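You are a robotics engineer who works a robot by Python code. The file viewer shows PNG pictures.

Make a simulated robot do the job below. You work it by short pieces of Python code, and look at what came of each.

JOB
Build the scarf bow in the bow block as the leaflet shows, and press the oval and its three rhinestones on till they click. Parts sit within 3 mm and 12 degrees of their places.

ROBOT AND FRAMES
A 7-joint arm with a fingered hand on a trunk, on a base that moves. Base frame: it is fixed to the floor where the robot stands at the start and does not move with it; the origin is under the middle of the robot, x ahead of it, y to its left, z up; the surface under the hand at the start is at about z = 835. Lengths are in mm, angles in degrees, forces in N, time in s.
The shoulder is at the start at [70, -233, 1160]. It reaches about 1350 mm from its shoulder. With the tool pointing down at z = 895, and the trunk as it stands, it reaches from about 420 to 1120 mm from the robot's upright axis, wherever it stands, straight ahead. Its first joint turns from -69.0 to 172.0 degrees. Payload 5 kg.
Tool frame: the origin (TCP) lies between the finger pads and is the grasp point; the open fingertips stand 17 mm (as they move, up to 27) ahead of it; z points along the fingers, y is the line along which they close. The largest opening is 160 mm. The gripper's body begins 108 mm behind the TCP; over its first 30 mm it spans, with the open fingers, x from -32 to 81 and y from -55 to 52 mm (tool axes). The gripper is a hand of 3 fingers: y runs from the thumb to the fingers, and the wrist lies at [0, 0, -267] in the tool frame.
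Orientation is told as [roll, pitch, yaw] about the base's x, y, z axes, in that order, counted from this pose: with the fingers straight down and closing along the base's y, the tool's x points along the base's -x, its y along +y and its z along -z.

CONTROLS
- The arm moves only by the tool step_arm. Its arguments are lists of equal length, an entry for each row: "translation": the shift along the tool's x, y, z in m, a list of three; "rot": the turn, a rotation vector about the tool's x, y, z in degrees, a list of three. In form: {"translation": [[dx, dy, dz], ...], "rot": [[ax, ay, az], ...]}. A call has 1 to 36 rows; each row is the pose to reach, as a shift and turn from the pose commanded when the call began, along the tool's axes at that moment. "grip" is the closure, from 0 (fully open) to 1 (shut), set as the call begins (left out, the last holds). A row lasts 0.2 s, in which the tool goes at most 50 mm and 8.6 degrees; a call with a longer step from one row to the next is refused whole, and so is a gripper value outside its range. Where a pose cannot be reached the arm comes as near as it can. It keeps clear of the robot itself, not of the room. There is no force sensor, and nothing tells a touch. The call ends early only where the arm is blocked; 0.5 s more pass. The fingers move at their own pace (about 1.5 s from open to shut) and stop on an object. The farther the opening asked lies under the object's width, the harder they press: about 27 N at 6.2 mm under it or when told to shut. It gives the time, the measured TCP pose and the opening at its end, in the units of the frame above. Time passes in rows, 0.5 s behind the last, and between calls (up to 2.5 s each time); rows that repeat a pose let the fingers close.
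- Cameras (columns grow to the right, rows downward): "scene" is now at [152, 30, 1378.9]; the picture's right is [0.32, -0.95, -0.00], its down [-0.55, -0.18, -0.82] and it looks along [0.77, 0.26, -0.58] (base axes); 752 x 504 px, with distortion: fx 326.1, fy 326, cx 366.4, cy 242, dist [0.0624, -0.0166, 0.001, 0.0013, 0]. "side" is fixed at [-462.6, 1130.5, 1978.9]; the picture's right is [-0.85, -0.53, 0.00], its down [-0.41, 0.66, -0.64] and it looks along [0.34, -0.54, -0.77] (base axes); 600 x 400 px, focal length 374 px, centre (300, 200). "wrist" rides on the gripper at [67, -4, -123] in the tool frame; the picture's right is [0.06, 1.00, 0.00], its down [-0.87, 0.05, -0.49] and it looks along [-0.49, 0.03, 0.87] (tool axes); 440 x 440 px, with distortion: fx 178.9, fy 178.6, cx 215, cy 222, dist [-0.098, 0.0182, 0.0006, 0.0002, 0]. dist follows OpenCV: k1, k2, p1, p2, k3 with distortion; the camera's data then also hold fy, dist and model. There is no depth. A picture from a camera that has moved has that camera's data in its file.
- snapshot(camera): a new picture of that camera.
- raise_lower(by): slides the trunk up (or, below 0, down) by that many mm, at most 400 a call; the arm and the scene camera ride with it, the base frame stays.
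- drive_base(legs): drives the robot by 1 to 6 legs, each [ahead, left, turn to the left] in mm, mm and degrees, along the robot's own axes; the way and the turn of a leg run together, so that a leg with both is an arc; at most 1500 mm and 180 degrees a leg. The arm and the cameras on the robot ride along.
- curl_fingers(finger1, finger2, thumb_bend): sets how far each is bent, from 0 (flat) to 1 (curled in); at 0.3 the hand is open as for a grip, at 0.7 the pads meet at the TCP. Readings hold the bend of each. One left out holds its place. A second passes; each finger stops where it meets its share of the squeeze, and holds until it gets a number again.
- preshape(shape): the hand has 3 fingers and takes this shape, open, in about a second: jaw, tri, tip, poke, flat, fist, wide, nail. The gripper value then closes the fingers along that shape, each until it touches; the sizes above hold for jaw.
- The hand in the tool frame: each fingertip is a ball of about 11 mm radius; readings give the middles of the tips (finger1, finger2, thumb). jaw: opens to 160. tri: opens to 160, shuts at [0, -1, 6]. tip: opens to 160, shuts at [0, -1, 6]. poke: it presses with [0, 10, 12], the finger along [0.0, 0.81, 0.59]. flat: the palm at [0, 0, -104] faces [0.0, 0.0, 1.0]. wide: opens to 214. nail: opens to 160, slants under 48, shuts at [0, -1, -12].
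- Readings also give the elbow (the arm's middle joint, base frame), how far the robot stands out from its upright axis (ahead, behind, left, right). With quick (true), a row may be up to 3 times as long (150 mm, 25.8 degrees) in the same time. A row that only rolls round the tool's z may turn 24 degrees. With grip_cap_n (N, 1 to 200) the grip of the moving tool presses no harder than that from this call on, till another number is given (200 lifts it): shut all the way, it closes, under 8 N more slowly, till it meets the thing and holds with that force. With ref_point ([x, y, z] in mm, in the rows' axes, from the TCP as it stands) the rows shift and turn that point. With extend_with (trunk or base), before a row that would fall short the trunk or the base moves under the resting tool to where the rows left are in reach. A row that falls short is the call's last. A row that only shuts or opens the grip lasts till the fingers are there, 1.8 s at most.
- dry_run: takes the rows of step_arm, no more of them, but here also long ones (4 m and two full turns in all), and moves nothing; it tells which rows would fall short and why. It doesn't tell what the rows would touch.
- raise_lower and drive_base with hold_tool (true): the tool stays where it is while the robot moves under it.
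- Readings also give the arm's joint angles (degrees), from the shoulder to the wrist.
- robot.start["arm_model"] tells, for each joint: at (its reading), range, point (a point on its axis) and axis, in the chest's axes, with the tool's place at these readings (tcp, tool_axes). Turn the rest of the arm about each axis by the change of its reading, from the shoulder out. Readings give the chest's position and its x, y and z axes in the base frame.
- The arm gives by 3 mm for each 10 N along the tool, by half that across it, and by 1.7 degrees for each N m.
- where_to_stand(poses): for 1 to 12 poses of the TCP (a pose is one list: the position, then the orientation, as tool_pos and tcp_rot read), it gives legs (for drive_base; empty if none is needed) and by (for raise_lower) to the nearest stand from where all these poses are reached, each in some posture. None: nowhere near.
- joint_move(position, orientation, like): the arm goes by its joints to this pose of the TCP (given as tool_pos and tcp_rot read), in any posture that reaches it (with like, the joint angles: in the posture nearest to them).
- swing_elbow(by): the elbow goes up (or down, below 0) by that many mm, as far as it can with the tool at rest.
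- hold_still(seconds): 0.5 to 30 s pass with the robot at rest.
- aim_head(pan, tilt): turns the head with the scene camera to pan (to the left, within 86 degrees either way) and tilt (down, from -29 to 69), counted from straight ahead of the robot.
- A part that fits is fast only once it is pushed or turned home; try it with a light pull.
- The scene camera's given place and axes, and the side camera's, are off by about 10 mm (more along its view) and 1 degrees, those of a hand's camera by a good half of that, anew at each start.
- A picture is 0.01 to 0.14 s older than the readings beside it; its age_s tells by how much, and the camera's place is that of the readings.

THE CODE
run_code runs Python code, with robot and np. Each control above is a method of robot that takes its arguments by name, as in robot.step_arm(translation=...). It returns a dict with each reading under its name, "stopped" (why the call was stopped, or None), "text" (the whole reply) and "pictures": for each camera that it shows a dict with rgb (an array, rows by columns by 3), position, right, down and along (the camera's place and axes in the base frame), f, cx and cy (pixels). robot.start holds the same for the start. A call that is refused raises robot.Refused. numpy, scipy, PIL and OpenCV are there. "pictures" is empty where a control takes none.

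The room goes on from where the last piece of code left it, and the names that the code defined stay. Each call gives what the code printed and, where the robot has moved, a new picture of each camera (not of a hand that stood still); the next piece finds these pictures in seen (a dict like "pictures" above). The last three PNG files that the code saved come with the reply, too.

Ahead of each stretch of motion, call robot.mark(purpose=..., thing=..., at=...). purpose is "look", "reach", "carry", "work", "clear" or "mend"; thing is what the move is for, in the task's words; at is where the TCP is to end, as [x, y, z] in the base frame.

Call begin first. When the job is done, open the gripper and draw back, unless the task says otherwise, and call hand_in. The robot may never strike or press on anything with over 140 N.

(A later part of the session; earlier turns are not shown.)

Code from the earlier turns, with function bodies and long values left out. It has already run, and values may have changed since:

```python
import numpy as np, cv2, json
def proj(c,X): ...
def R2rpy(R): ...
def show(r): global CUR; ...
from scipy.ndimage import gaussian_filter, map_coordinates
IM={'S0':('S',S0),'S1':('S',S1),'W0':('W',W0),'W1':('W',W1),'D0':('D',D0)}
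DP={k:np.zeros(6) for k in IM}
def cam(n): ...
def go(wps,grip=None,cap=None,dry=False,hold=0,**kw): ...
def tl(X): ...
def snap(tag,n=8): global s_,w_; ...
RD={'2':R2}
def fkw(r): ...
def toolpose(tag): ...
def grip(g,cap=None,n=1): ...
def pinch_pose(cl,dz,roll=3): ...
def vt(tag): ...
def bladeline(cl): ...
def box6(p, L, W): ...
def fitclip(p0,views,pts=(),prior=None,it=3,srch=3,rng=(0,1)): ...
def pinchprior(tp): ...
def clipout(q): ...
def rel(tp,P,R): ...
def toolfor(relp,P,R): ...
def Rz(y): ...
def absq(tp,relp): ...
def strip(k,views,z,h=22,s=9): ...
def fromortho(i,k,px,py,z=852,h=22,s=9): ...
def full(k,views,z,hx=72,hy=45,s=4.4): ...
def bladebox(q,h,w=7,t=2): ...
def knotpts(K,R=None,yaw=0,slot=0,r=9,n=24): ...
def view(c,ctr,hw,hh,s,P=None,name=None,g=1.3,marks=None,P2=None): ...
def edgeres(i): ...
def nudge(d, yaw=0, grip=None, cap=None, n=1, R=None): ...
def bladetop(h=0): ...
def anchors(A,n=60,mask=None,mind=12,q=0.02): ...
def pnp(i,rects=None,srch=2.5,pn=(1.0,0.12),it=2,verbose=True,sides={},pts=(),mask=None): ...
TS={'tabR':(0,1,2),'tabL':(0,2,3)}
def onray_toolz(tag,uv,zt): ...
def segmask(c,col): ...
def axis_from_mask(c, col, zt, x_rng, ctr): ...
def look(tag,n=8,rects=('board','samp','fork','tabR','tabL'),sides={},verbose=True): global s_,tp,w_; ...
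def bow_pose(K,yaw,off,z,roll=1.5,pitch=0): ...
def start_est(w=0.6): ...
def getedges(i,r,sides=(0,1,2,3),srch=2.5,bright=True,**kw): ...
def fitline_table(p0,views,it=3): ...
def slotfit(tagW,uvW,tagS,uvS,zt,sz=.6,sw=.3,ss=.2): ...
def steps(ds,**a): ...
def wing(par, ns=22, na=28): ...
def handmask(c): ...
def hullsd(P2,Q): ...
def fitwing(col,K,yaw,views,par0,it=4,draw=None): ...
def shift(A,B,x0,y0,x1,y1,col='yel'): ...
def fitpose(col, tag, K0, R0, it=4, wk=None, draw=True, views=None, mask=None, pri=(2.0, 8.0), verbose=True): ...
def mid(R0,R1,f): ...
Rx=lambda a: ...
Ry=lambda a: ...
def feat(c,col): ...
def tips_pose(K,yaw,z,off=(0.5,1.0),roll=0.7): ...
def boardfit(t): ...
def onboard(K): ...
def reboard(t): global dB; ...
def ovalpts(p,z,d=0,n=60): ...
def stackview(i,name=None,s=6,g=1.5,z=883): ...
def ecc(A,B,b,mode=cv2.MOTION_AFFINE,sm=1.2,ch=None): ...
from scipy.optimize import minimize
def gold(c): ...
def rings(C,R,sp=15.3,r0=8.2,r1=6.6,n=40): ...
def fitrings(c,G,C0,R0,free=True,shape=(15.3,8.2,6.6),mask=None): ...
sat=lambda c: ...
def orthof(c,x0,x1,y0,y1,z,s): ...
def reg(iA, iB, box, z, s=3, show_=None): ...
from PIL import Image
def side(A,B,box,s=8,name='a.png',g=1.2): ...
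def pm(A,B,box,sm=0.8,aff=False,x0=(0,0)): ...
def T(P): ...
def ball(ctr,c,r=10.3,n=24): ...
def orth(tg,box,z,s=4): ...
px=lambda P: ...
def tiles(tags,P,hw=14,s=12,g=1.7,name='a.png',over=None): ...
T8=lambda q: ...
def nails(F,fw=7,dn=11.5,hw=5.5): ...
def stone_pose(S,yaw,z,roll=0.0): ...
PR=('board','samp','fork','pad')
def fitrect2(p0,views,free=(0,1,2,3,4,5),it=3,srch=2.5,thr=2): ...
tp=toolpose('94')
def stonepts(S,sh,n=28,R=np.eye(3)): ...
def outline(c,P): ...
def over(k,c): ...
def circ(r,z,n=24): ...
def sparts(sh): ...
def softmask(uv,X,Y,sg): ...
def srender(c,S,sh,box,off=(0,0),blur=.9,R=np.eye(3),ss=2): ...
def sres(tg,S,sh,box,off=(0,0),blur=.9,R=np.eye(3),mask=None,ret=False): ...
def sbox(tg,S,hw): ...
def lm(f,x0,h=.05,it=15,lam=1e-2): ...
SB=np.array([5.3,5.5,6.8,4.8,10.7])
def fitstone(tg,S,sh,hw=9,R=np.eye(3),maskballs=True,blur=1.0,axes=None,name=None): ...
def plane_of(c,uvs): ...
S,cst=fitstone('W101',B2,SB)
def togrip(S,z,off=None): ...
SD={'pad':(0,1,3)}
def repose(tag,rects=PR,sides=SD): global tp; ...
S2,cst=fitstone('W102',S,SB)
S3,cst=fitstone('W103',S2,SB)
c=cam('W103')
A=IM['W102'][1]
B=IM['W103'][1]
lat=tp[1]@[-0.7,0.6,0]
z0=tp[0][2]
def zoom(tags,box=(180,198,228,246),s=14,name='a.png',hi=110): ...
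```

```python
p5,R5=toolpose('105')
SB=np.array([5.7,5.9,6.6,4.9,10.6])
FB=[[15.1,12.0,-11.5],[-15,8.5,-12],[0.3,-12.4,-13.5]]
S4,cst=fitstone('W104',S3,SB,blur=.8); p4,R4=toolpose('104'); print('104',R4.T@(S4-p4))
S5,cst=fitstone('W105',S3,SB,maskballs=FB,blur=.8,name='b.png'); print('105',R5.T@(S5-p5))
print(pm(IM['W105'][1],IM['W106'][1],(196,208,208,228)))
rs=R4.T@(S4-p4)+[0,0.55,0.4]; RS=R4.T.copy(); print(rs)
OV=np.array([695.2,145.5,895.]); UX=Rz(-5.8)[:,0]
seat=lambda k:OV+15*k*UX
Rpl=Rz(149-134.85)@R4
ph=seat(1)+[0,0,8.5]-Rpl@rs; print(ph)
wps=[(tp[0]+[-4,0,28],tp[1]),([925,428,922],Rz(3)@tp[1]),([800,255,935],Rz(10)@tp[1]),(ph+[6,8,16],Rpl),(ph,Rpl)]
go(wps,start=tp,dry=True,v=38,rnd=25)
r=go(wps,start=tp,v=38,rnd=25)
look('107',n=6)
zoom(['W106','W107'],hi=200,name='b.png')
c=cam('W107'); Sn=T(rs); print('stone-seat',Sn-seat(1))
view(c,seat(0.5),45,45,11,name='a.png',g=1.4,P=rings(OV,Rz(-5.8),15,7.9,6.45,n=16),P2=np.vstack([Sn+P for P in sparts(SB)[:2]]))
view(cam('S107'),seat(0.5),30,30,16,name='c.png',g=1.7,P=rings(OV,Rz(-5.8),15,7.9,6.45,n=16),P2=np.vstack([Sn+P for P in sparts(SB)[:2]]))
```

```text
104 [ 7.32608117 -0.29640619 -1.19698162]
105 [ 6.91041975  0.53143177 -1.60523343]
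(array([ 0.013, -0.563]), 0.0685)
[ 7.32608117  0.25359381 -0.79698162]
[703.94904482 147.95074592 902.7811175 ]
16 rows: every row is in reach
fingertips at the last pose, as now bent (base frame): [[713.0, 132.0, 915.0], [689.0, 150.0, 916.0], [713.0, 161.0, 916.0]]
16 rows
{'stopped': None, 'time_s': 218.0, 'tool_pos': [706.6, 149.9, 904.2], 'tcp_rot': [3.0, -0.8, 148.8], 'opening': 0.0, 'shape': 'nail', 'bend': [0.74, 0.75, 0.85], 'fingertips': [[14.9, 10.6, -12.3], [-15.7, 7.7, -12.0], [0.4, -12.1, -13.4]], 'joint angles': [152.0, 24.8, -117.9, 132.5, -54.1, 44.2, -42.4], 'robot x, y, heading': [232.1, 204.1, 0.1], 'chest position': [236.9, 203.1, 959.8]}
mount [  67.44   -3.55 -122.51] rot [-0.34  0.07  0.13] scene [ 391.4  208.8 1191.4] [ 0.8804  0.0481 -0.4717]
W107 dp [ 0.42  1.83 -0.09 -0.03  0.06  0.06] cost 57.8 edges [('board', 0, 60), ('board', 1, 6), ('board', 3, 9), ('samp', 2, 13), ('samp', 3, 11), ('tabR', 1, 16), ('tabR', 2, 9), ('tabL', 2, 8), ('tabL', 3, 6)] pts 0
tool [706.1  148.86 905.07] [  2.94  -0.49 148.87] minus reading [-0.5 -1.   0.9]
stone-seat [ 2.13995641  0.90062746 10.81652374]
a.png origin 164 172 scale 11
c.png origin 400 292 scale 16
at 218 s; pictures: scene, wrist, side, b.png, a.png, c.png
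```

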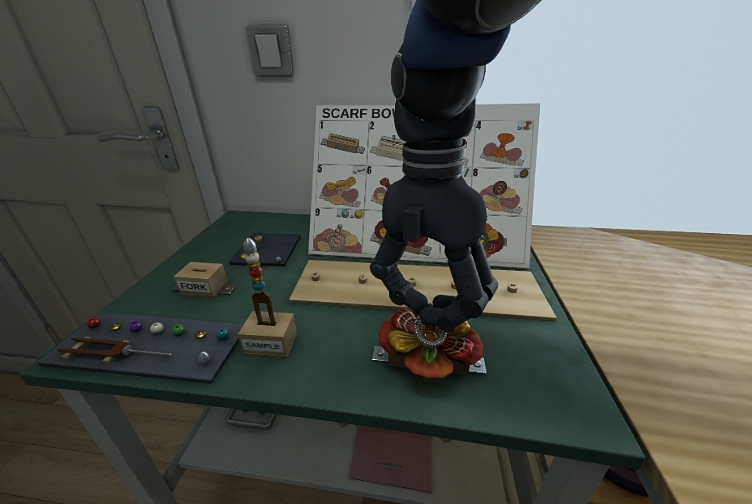

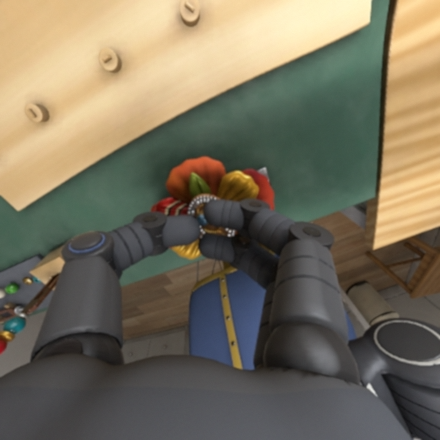

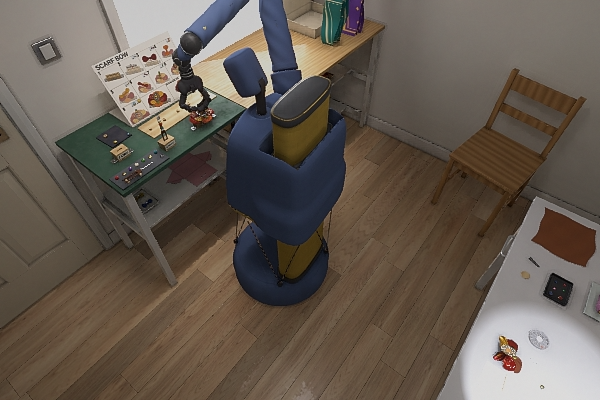

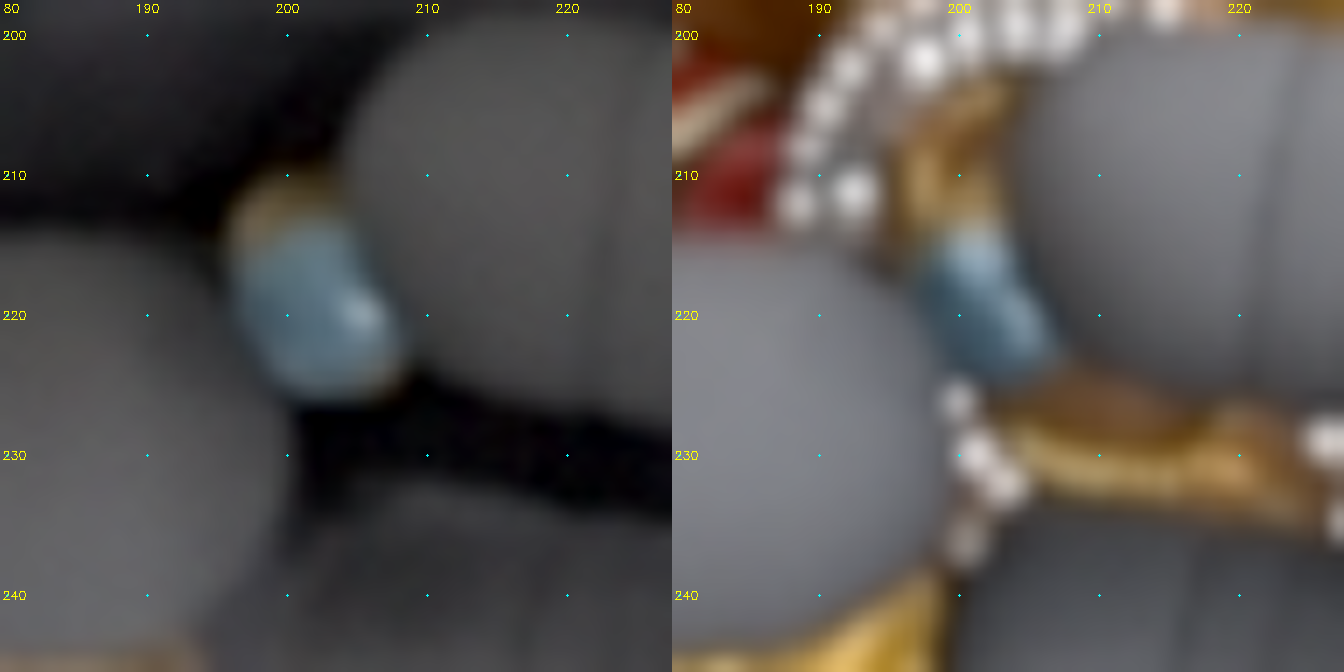

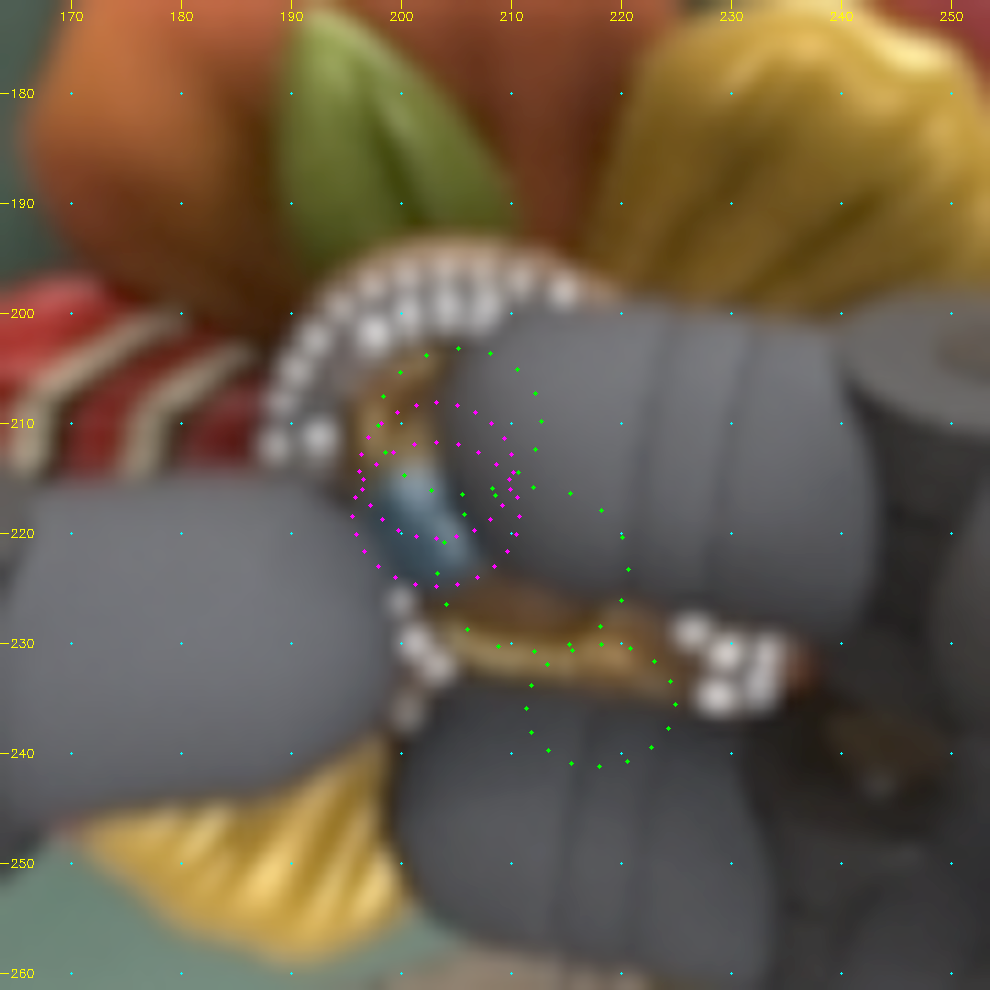

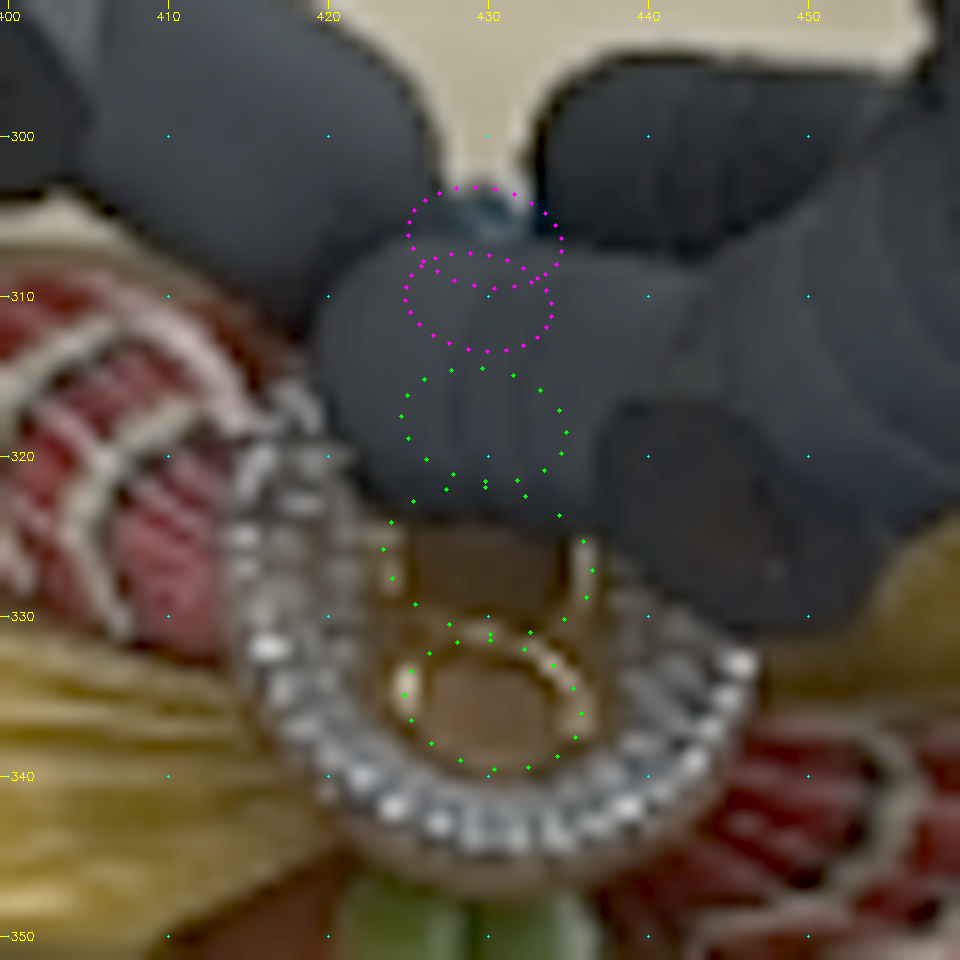

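```python
def blue(tg):
    f=np.log(IM[tg][1]['f32']+6); return f[...,2]-f[...,0]
ims=[]
for tg in('W104','W105','W106','W107'):
    b=blue(tg)[204:232,190:214]; ims.append(cv2.applyColorMap(cv2.resize((np.clip((b+.8)/1.4,0,1)*255).astype(np.uint8),None,fx=15,fy=15,interpolation=cv2.INTER_CUBIC),cv2.COLORMAP_JET)[...,::-1])
Image.fromarray(np.hstack(ims)).save('a.png')
zoom(['W107'],box=(186,196,220,234),s=26,name='b.png',hi=230)
zoom(['S107'],box=(416,290,444,318),s=32,name='c.png',hi=130)
A=IM['W106'][1];B=IM['W107'][1]
for nm,box in(('f1',(210,203,240,224)),('f2',(203,238,240,258)),('th',(160,218,195,238))): print(nm,pm(A,B,box))
```

```text
f1 (array([-0.024, -2.182]), 0.039)
f2 (array([-1.367, -1.607]), 0.1275)
th (array([ 0.834, -3.62 ]), 0.0942)
at 218 s; pictures: a.png, b.png, c.png
```

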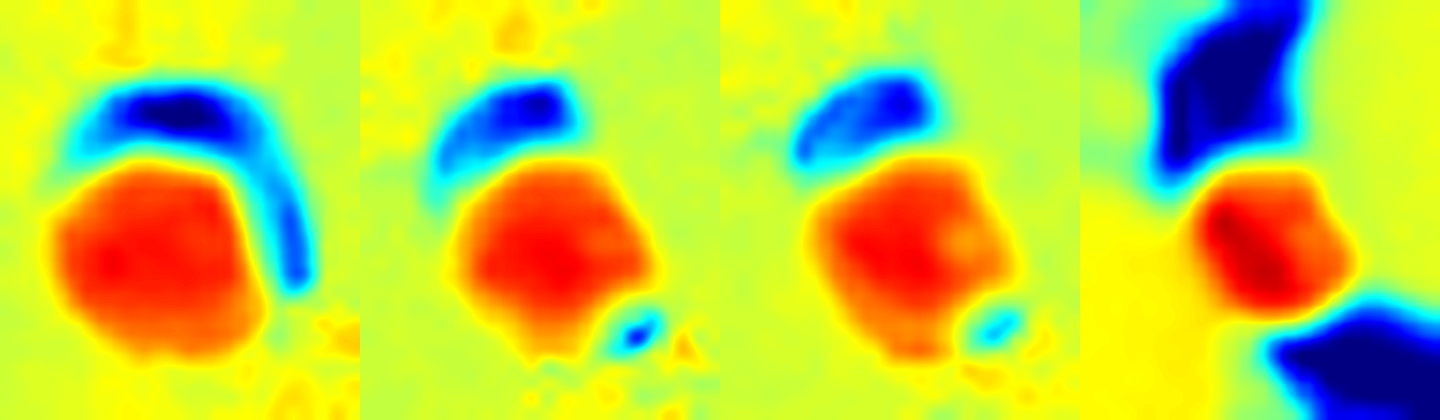

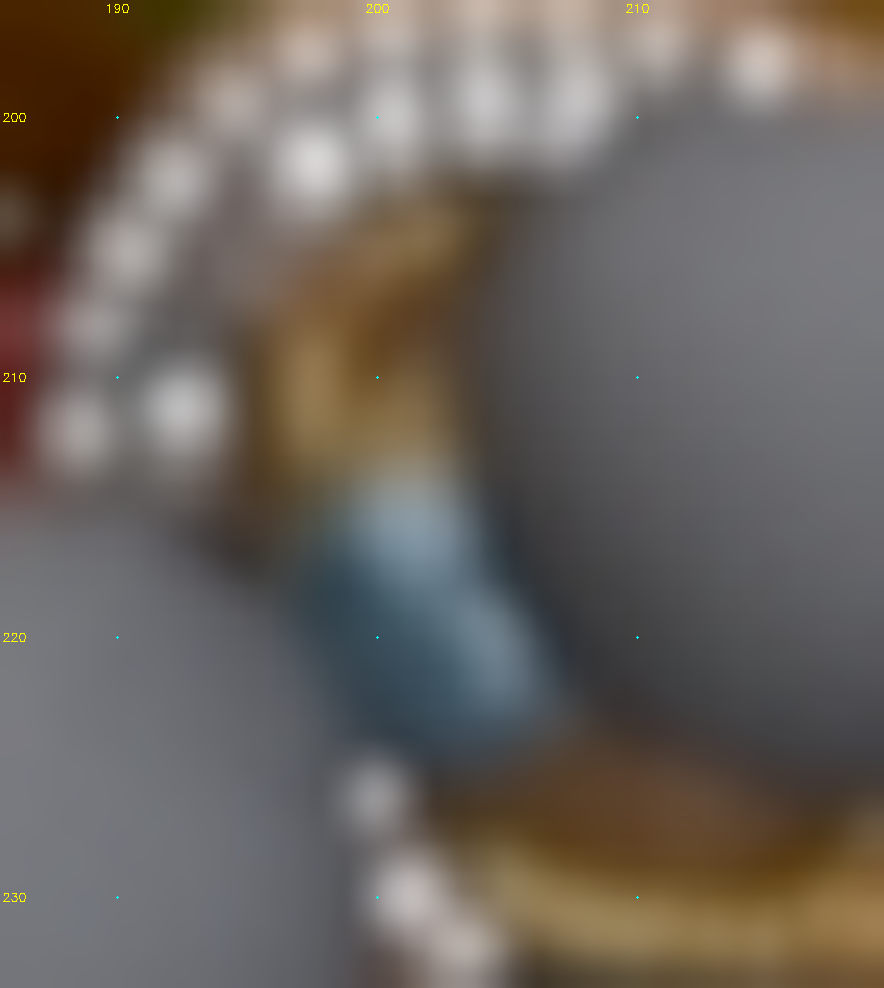

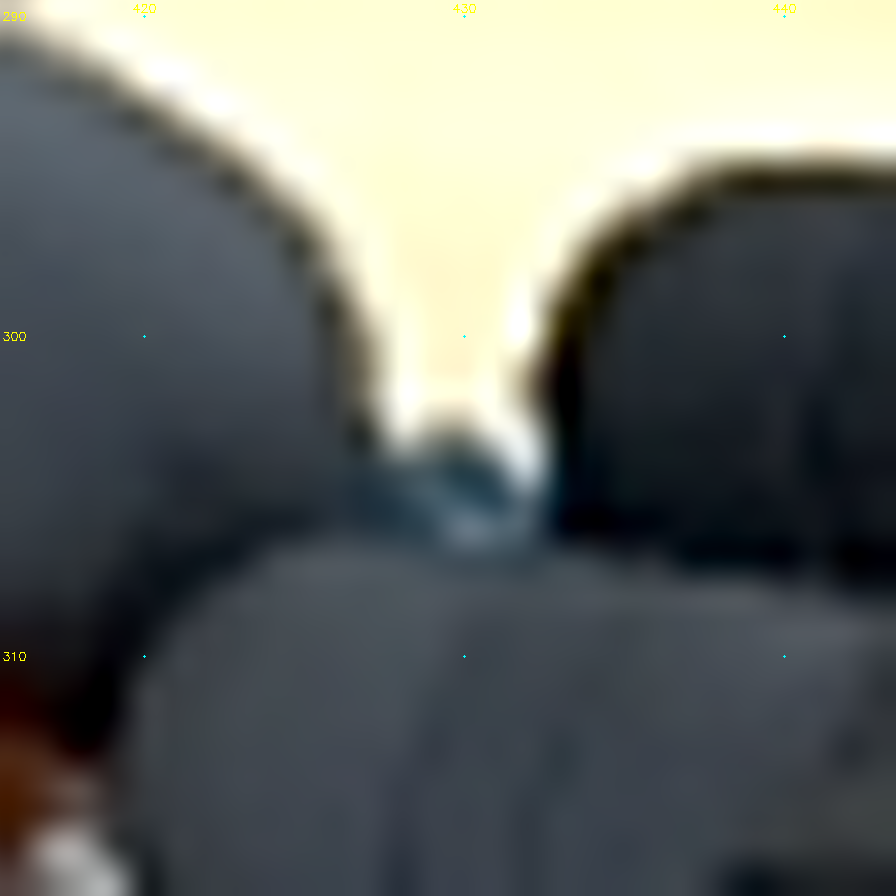

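```python
def ringscore(tg,G,C,yaw,shape=(15,7.9,6.45),mask=None):
    uv=proj(cam(tg),rings(C,Rz(yaw),*shape)); v=np.tanh(map_coordinates(G,[uv[:,1],uv[:,0]],order=1)/.08); return v.mean() if mask is None else v[mask].mean()
# mean scene picture with a free view of the oval
for tg in('S94','S96','S100','S103','S106'):
    G=gold(IM[tg][1])
    C,Rr,sh,sc=fitrings(cam(tg),G,OV,Rz(-5.8),free=False,shape=(15,7.9,6.45)); print(tg,np.round(C,2),round(np.degrees(np.arctan2(Rr[1,0],Rr[0,0])),1),round(sc,3))
def ovpatch(tg,C,z,s=6,yaw=-5.8,hx=34,hy=25):
    a=(np.arange(2*hx*s)+.5)/s-hx; b=(np.arange(2*hy*s)+.5)/s-hy
    A_,B_=np.meshgrid(-a,-b,indexing='ij'); X=np.array([C[0],C[1],z])+np.stack([A_,B_,0*A_],-1)@Rz(yaw).T
    uv=proj(cam(tg),X).astype(np.float32); return cv2.remap(IM[tg][1]['f32'].astype(np.float32),uv[...,0],uv[...,1],cv2.INTER_CUBIC),uv
ims=[np.clip(ovpatch(t,OV,894.6)[0]*g,0,255).astype(np.uint8) for t,g in(('W89',1.1),('W93',1.1),('S100',1.5),('W107',1.1),('S107',1.8))]
for im in ims:
    for P in rings(np.zeros(3),np.eye(3),15,7.9,6.45,n=16).tolist()+ovalpts([0,0,0,30,21],0,n=40).tolist(): cv2.circle(im,(int((25-P[1])*6),int((34-P[0])*6)),1,(0,255,0),-1)
Image.fromarray(np.hstack(ims)).save('a.png')
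c=cam('S107'); Sn=T(rs)
view(c,Sn+[0,0,8],20,18,24,name='b.png',g=1.8,P=np.vstack([ball(T(q),c,r=r_) for q,r_ in zip(FB,(10.3,10.3,11.3))]),P2=outline(c,Sn+sparts(SB)[2]))
c=cam('W107')
view(c,Sn+[0,0,8],32,30,15,name='c.png',g=1.4,P=np.vstack([ball(T(q),c,r=r_) for q,r_ in zip(FB,(10.3,10.3,11.3))]),P2=outline(c,Sn+sparts(SB)[2]))
```

```text
S94 [696.76 145.35 895.  ] -6.7 0.376
S96 [696.7  145.66 895.  ] -6.3 0.386
S100 [696.62 145.65 895.  ] -6.2 0.357
S103 [696.85 145.24 895.  ] -6.6 0.46
S106 [696.82 145.2  895.  ] -6.6 0.444
b.png origin 410 287 scale 24
c.png origin 171 189 scale 15
at 218 s; pictures: a.png, b.png, c.png
```

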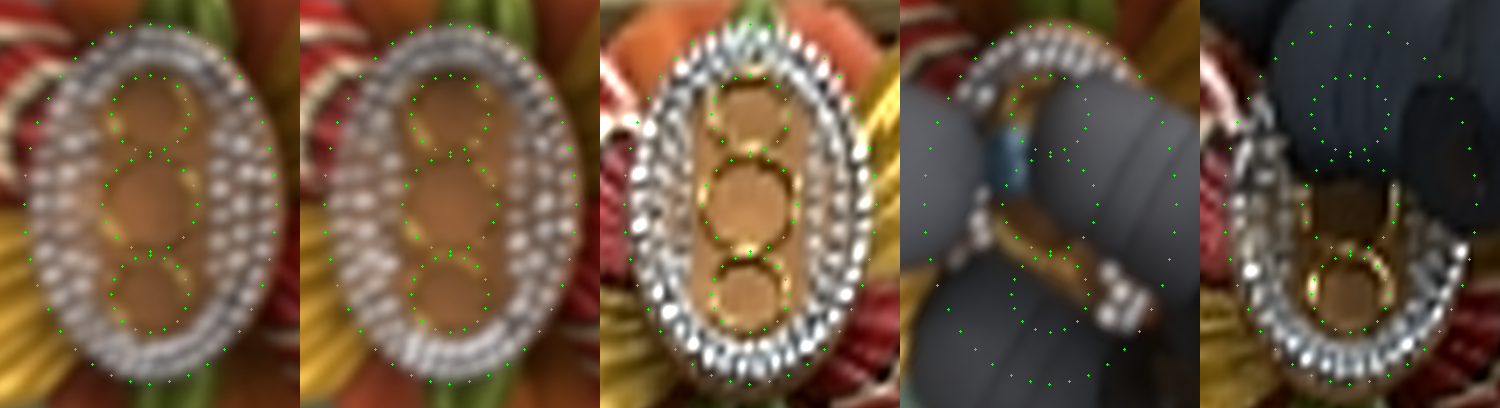

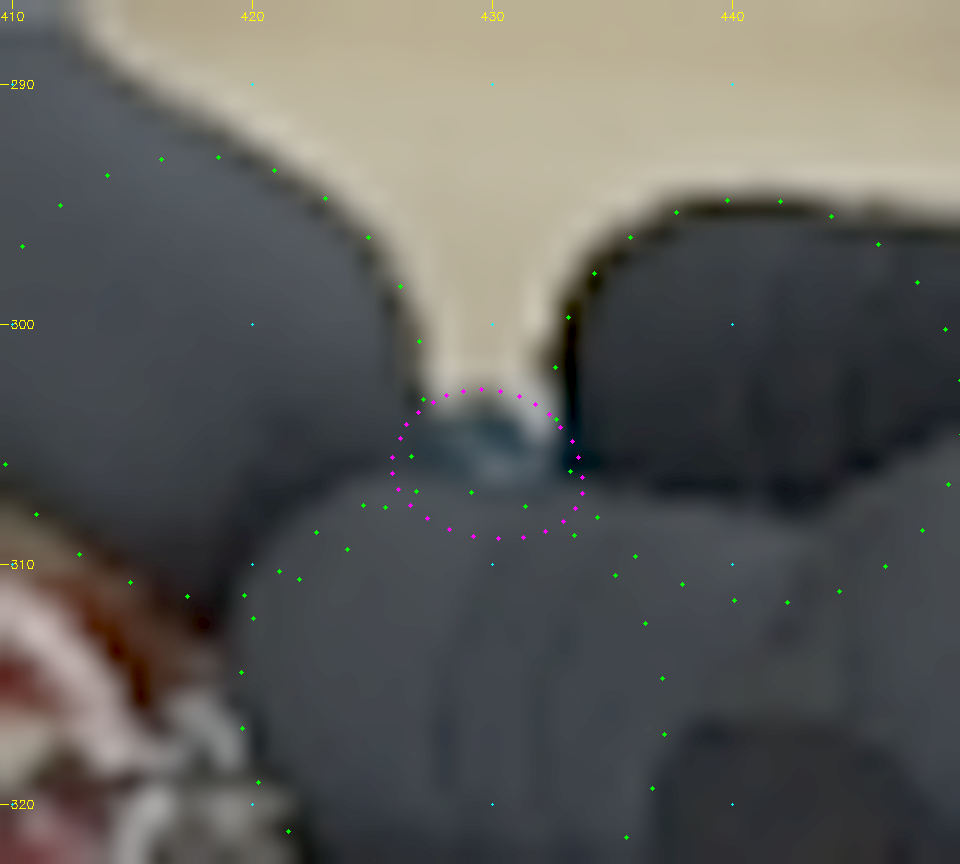

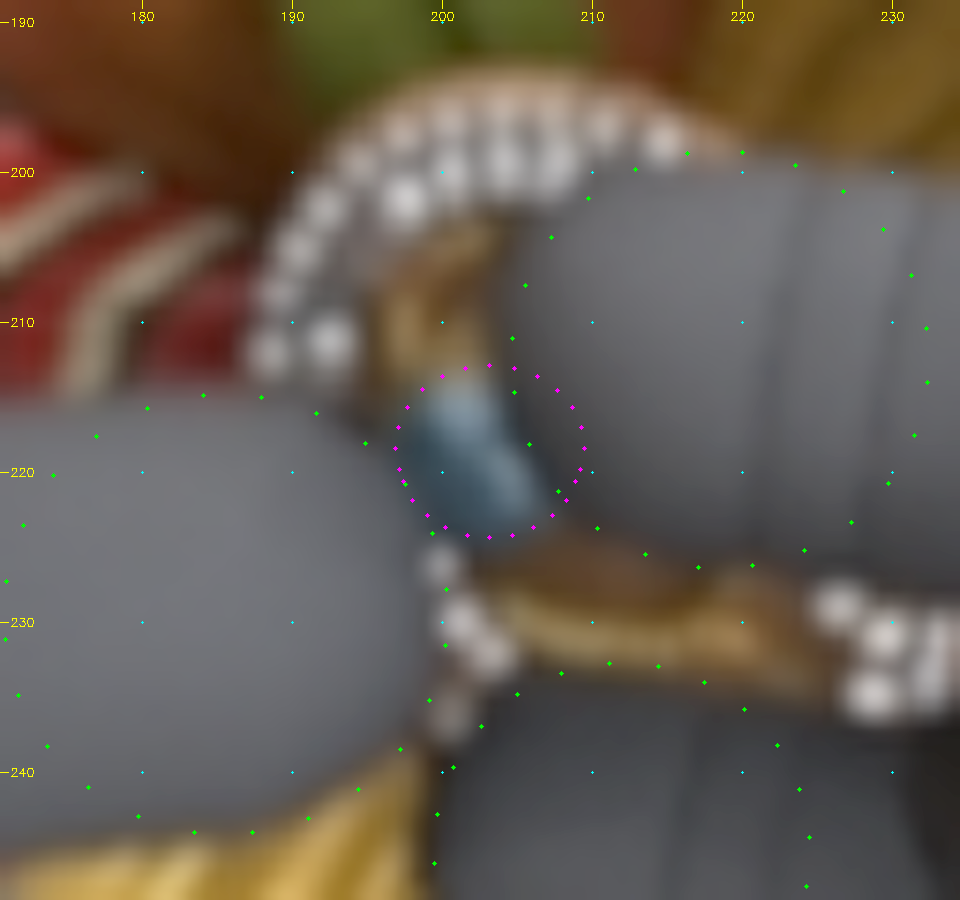

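```python
def gr(tg):
    f=np.log(IM[tg][1]['f32']+4); return (f[...,1]-f[...,0])-0.35*(f[...,2]-f[...,0])
def cmap(M,box,s,lo,hi,c=None,P=None,P2=None):
    b=M[box[1]:box[3],box[0]:box[2]]
    im=np.ascontiguousarray(cv2.applyColorMap(cv2.resize((np.clip((b-lo)/(hi-lo),0,1)*255).astype(np.uint8),None,fx=s,fy=s,interpolation=cv2.INTER_CUBIC),cv2.COLORMAP_VIRIDIS)[...,::-1])
    for Q,col in((P,(255,0,0)),(P2,(255,255,255))):
        if Q is not None:
            for uv in proj(c,Q): cv2.circle(im,(int(round((uv[0]-box[0]+.5)*s)),int(round((uv[1]-box[1]+.5)*s))),1,col,-1)
    return im
RG=rings(OV,Rz(-5.8),15,7.9,6.45,n=24)
def bx(tg,P,hw,hh):
    u=np.round(proj(cam(tg),P)).astype(int); return (u[0]-hw,u[1]-hh,u[0]+hw,u[1]+hh)
ims=[cmap(gr(t),bx(t,OV,27,24),9,-.2,.15,cam(t),RG) for t in('W89','W93','W107')]
ims2=[cmap(gr(t),bx(t,OV,27,24),9,-.2,.15,cam(t),RG) for t in('W91','S103','S107')]
Image.fromarray(np.vstack([np.hstack(ims),np.hstack(ims2)])).save('a.png')
for uv,zt in(((201.5,209.0),-1.1),((193.7,217),-7.0),((209.5,218),-7.5),((201.5,226.5),-7.7)): print(uv,np.round(onray_toolz('104',np.array(uv),zt),2))
```

```text
(201.5, 209.0) [12.26 -1.14 -1.1 ]
(193.7, 217) [ 7.92 -6.79 -7.  ]
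(209.5, 218) [ 7.91  5.54 -7.5 ]
(201.5, 226.5) [-0.04 -0.55 -7.7 ]
at 218 s; pictures: a.png
```

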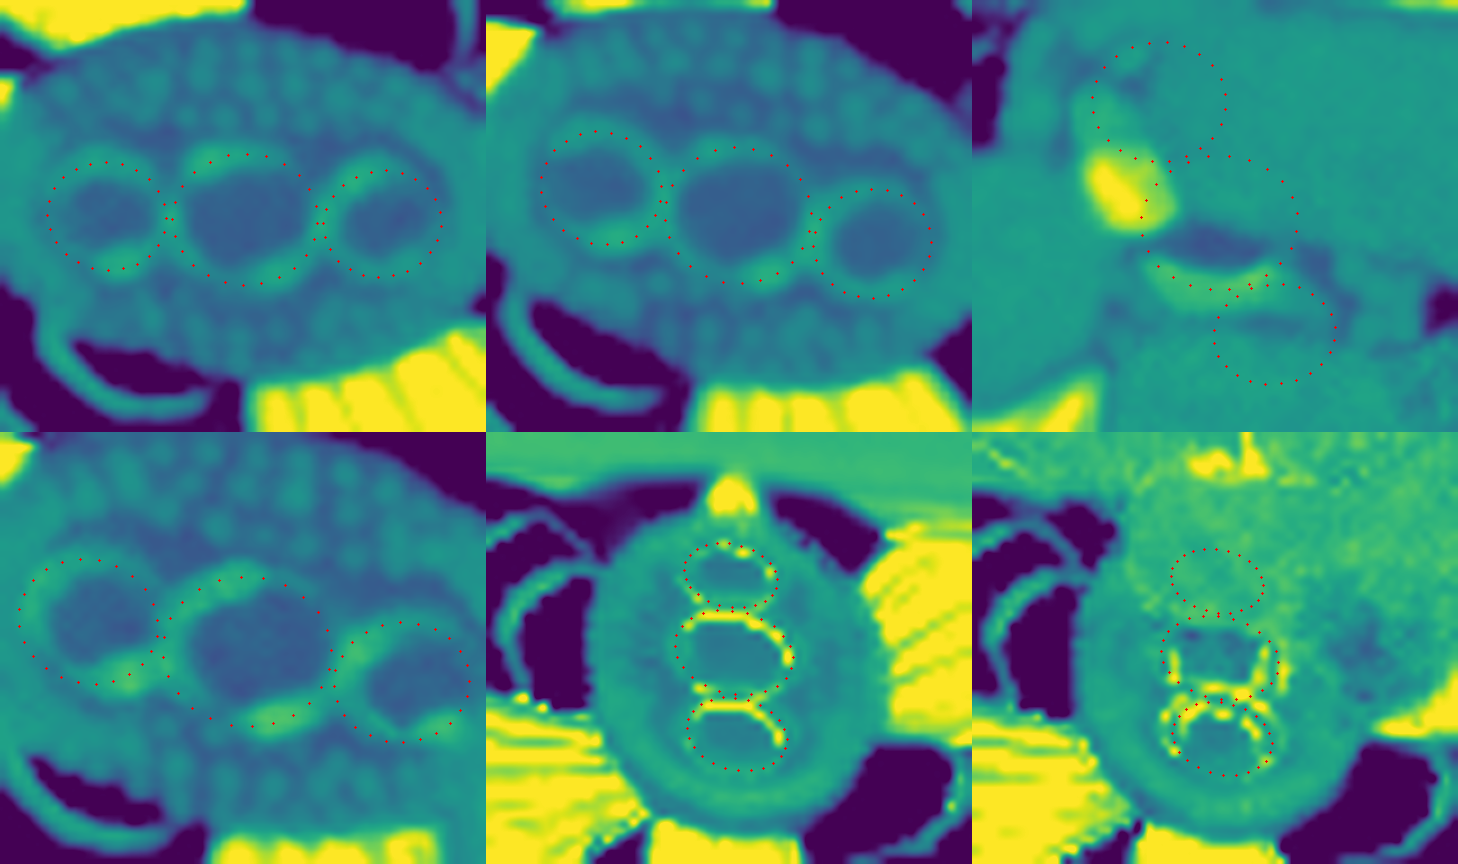

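```python
rs=np.array([6.35,-0.05,-0.7]); SB=np.array([5.5,5.7,6.6,4.9,10.6])
TG=seat(1)+[0.33,0.56,0]; d=TG+[0,0,3.0]-T(rs); print(d)
d[:2]*=0.6
r=steps([d*[.7,.7,.2],d*[1,1,.6],d*[1,1,.9],d])
look('108',n=6)
def regm(tA,tB,box,z,s=4,balls=FB,sm=1.5,show=None,extra=None):
    # where B's picture puts the patch minus where A's does (mm), with the fingers masked
    out=[];mk=1
    xs=box[1]-(np.arange(int((box[1]-box[0])*s))+.5)/s; ys=box[3]-(np.arange(int((box[3]-box[2])*s))+.5)/s
    X=np.stack(np.broadcast_arrays(xs[:,None],ys[None,:],z),-1)
    for tg in(tA,tB):
        c=cam(tg); uv=proj(c,X); out.append(cv2.GaussianBlur(np.log(np.clip(orthof(c,*box,z,s),0,None)+10),(0,0),sm))
        if tg[0]=='W' and RD[tg[1:]]['opening']<30:
            u,v=uv[...,0],uv[...,1]; mk=mk*~(((v>211.5)&(u<204))|((v>196)&(u>201)&((u-220)**2+(v-212)**2<19.5**2))|((v>196.5)&(u>220))|(v>206)&(u>194))
    mk=np.ones(X.shape[:2],bool)&(mk>0); mk[:8]=mk[-8:]=False; mk[:,:8]=mk[:,-8:]=False
    yy,xx=np.nonzero(mk); hp=lambda I:I-cv2.GaussianBlur(I,(0,0),14); A,B=out; a=A[yy,xx]; a=a-a.mean(0)
    def f(p):
        b=np.stack([map_coordinates(B[...,k],[yy+p[1],xx+p[0]],order=1,mode='nearest') for k in range(3)],1); b=b-b.mean(0); return np.mean(np.sqrt((b-a)**2+.03**2))
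    s_=minimize(f,[.1,.1],method='Powell',options=dict(xtol=1e-2,ftol=1e-6))
    if show: Image.fromarray(cv2.resize(np.hstack([np.clip(np.exp(I)*(.5+.7*mk[...,None]),0,255).astype(np.uint8) for I in out]),None,fx=2,fy=2)).save(show)
    return np.array([-s_.x[1]/s,-s_.x[0]/s,0]),round(float(s_.fun),4)
OB=(706,730,126,168)
e,f_=regm('W107','W108',OB,894.5,show='b.png'); print('reg',e,f_)
Sn=T(rs); print('stone-seat',Sn-(TG+e))
zoom(['W107','W108'],box=(180,190,228,240),hi=230)
zoom(['S107','S108'],box=(410,292,454,348),s=14,hi=150,name='c.png')
```

```text
[-1.12780249 -1.10098862 -7.71247559]
{'stopped': None, 'time_s': 219.1, 'tool_pos': [706.1, 148.7, 895.1], 'tcp_rot': [3.0, -0.8, 148.8], 'opening': 0.0, 'shape': 'nail', 'bend': [0.74, 0.75, 0.85], 'fingertips': [[14.9, 10.6, -12.3], [-15.7, 7.7, -12.0], [0.4, -12.1, -13.4]], 'joint angles': [151.3, 24.9, -117.9, 133.2, -53.9, 43.0, -41.8], 'robot x, y, heading': [232.1, 204.1, 0.1], 'chest position': [236.9, 203.1, 959.8]}
mount [  66.55   -3.47 -122.69] rot [-0.16  0.06  0.11] scene [ 391.5  208.8 1191.4] [ 0.8804  0.0482 -0.4717]
W108 dp [ 1.32  1.16 -0.53 -0.01  0.09  0.09] cost 13.9 edges [('board', 0, 60), ('samp', 1, 5), ('samp', 2, 14), ('samp', 3, 13), ('tabR', 1, 16), ('tabR', 2, 9)] pts 0
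tool [704.73 146.96 896.47] [  3.01  -0.65 148.85] minus reading [-1.4 -1.7  1.4]
reg [-0.07238401 -1.11522069  0.        ] 0.1106
stone-seat [-0.16525798  0.31862302  2.09279003]
at 219 s; pictures: scene, wrist, side, b.png, a.png, c.png
```

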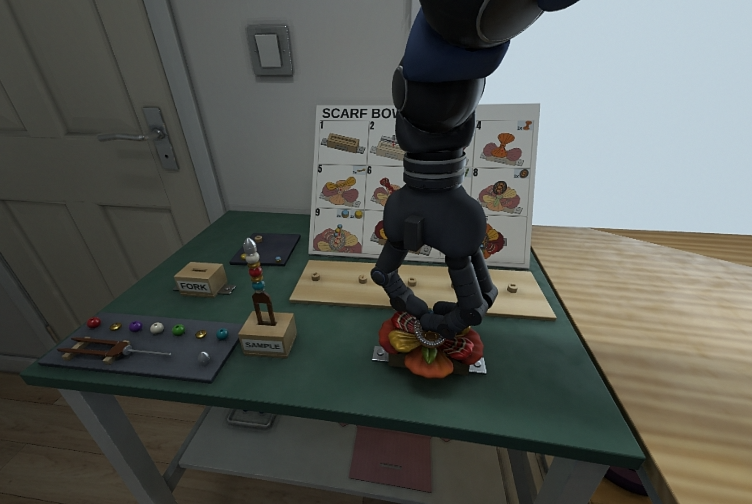

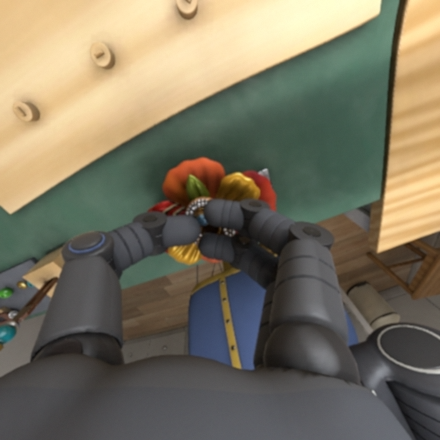

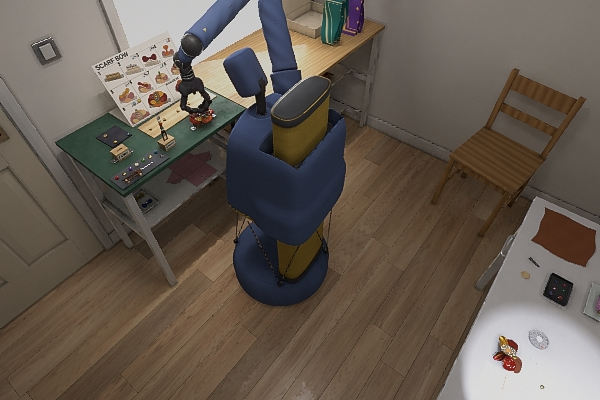

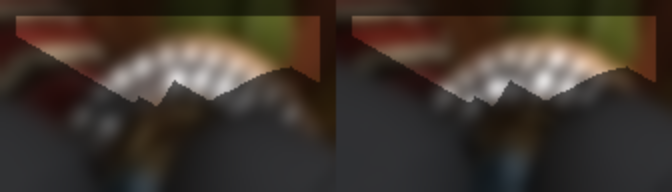

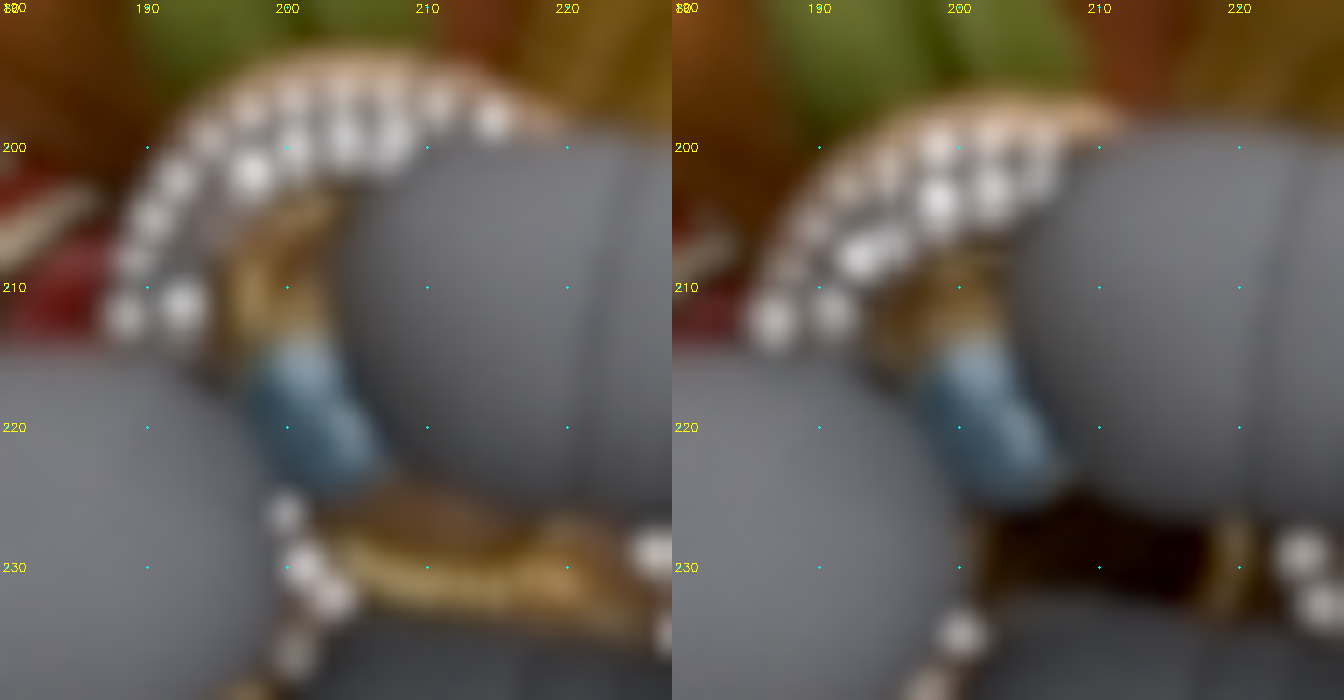

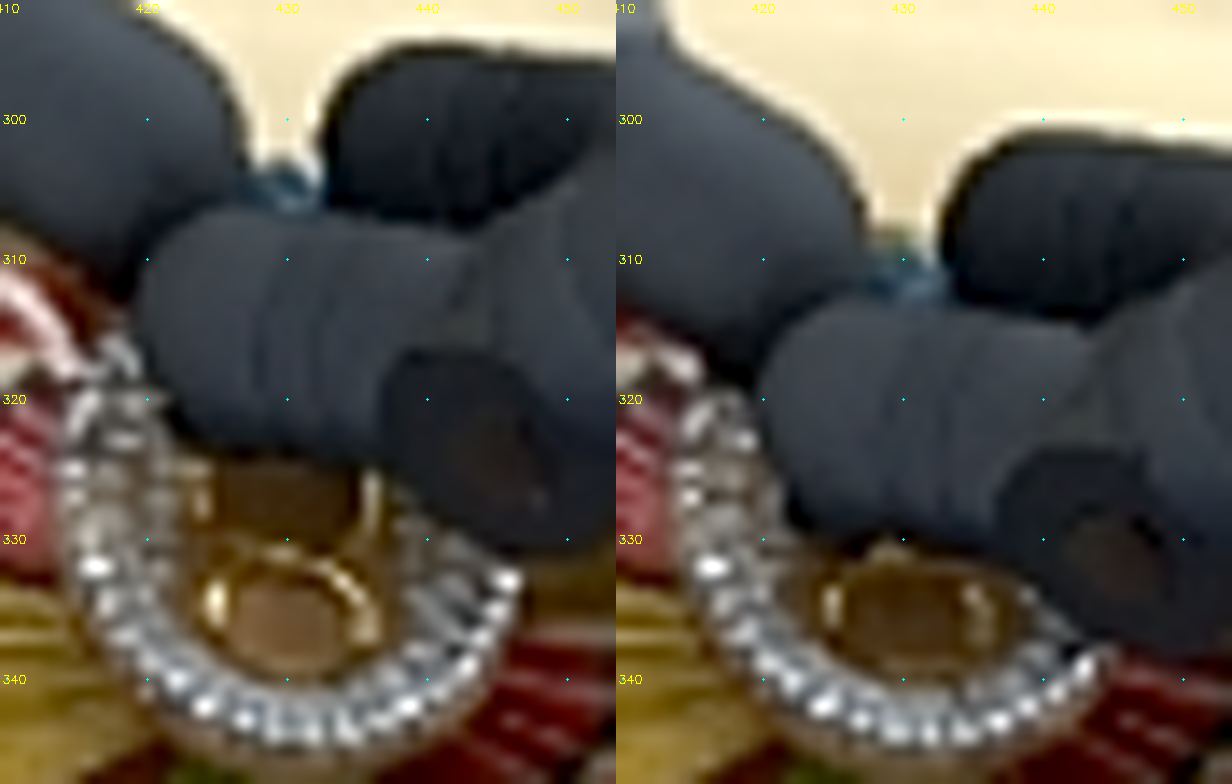

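```python
r=steps([[0.1,-0.5,-0.7],[0.1,-0.5,-2.1]])
look('109',n=6)
e,f_=regm('W107','W109',OB,894.5); print('reg',e,f_)
Sn=T(rs); print('stone-seat',Sn-(TG+e))
A=IM['S108'][1];B=IM['S109'][1]
for nm,box in(('tips',(410,296,450,309)),('f2',(421,314,450,328)),('oval near',(416,334,444,348)),('orange',(405,364,455,381)),('boltR',(468,364,490,376))): print(nm,pm(A,B,box,x0=(0,.5)))
zoom(['W108','W109'],box=(180,190,228,240),hi=230)
zoom(['S108','S109'],box=(410,292,454,348),s=14,hi=150,name='c.png')
```

```text
{'stopped': None, 'time_s': 219.7, 'tool_pos': [704.1, 146.6, 894.4], 'tcp_rot': [3.0, -0.8, 148.8], 'opening': 0.0, 'shape': 'nail', 'bend': [0.74, 0.75, 0.85], 'fingertips': [[14.9, 10.6, -12.3], [-15.7, 7.7, -12.0], [0.4, -12.1, -13.4]], 'joint angles': [151.2, 25.0, -118.0, 133.3, -53.9, 42.9, -41.8], 'robot x, y, heading': [232.1, 204.1, 0.1], 'chest position': [236.9, 203.1, 959.8]}
mount [  68.18   -5.35 -123.61] rot [-0.21  0.09  0.15] scene [ 391.5  208.8 1191.4] [ 0.8804  0.0482 -0.4717]
W109 dp [ 1.29  1.18  0.73 -0.03  0.1   0.1 ] cost 14.7 edges [('board', 0, 60), ('samp', 1, 5), ('samp', 2, 14), ('samp', 3, 13), ('tabR', 1, 16), ('tabR', 2, 9), ('tabL', 2, 4)] pts 0
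tool [704.63 145.96 895.45] [  2.97  -0.62 148.86] minus reading [ 0.5 -0.6  1.1]
reg [ 0.16493283 -1.84603659  0.        ] 0.1096
stone-seat [-0.50405396  0.05173762  1.07979615]
tips (array([0.786, 0.689]), 0.0464)
f2 (array([0.839, 0.696]), 0.0498)
oval near (array([ 0.662, -0.152]), 0.1038)
orange (array([ 0.617, -0.365]), 0.0405)
boltR (array([ 0.085, -0.009]), 0.0531)
at 220 s; pictures: scene, wrist, side, a.png, c.png
```

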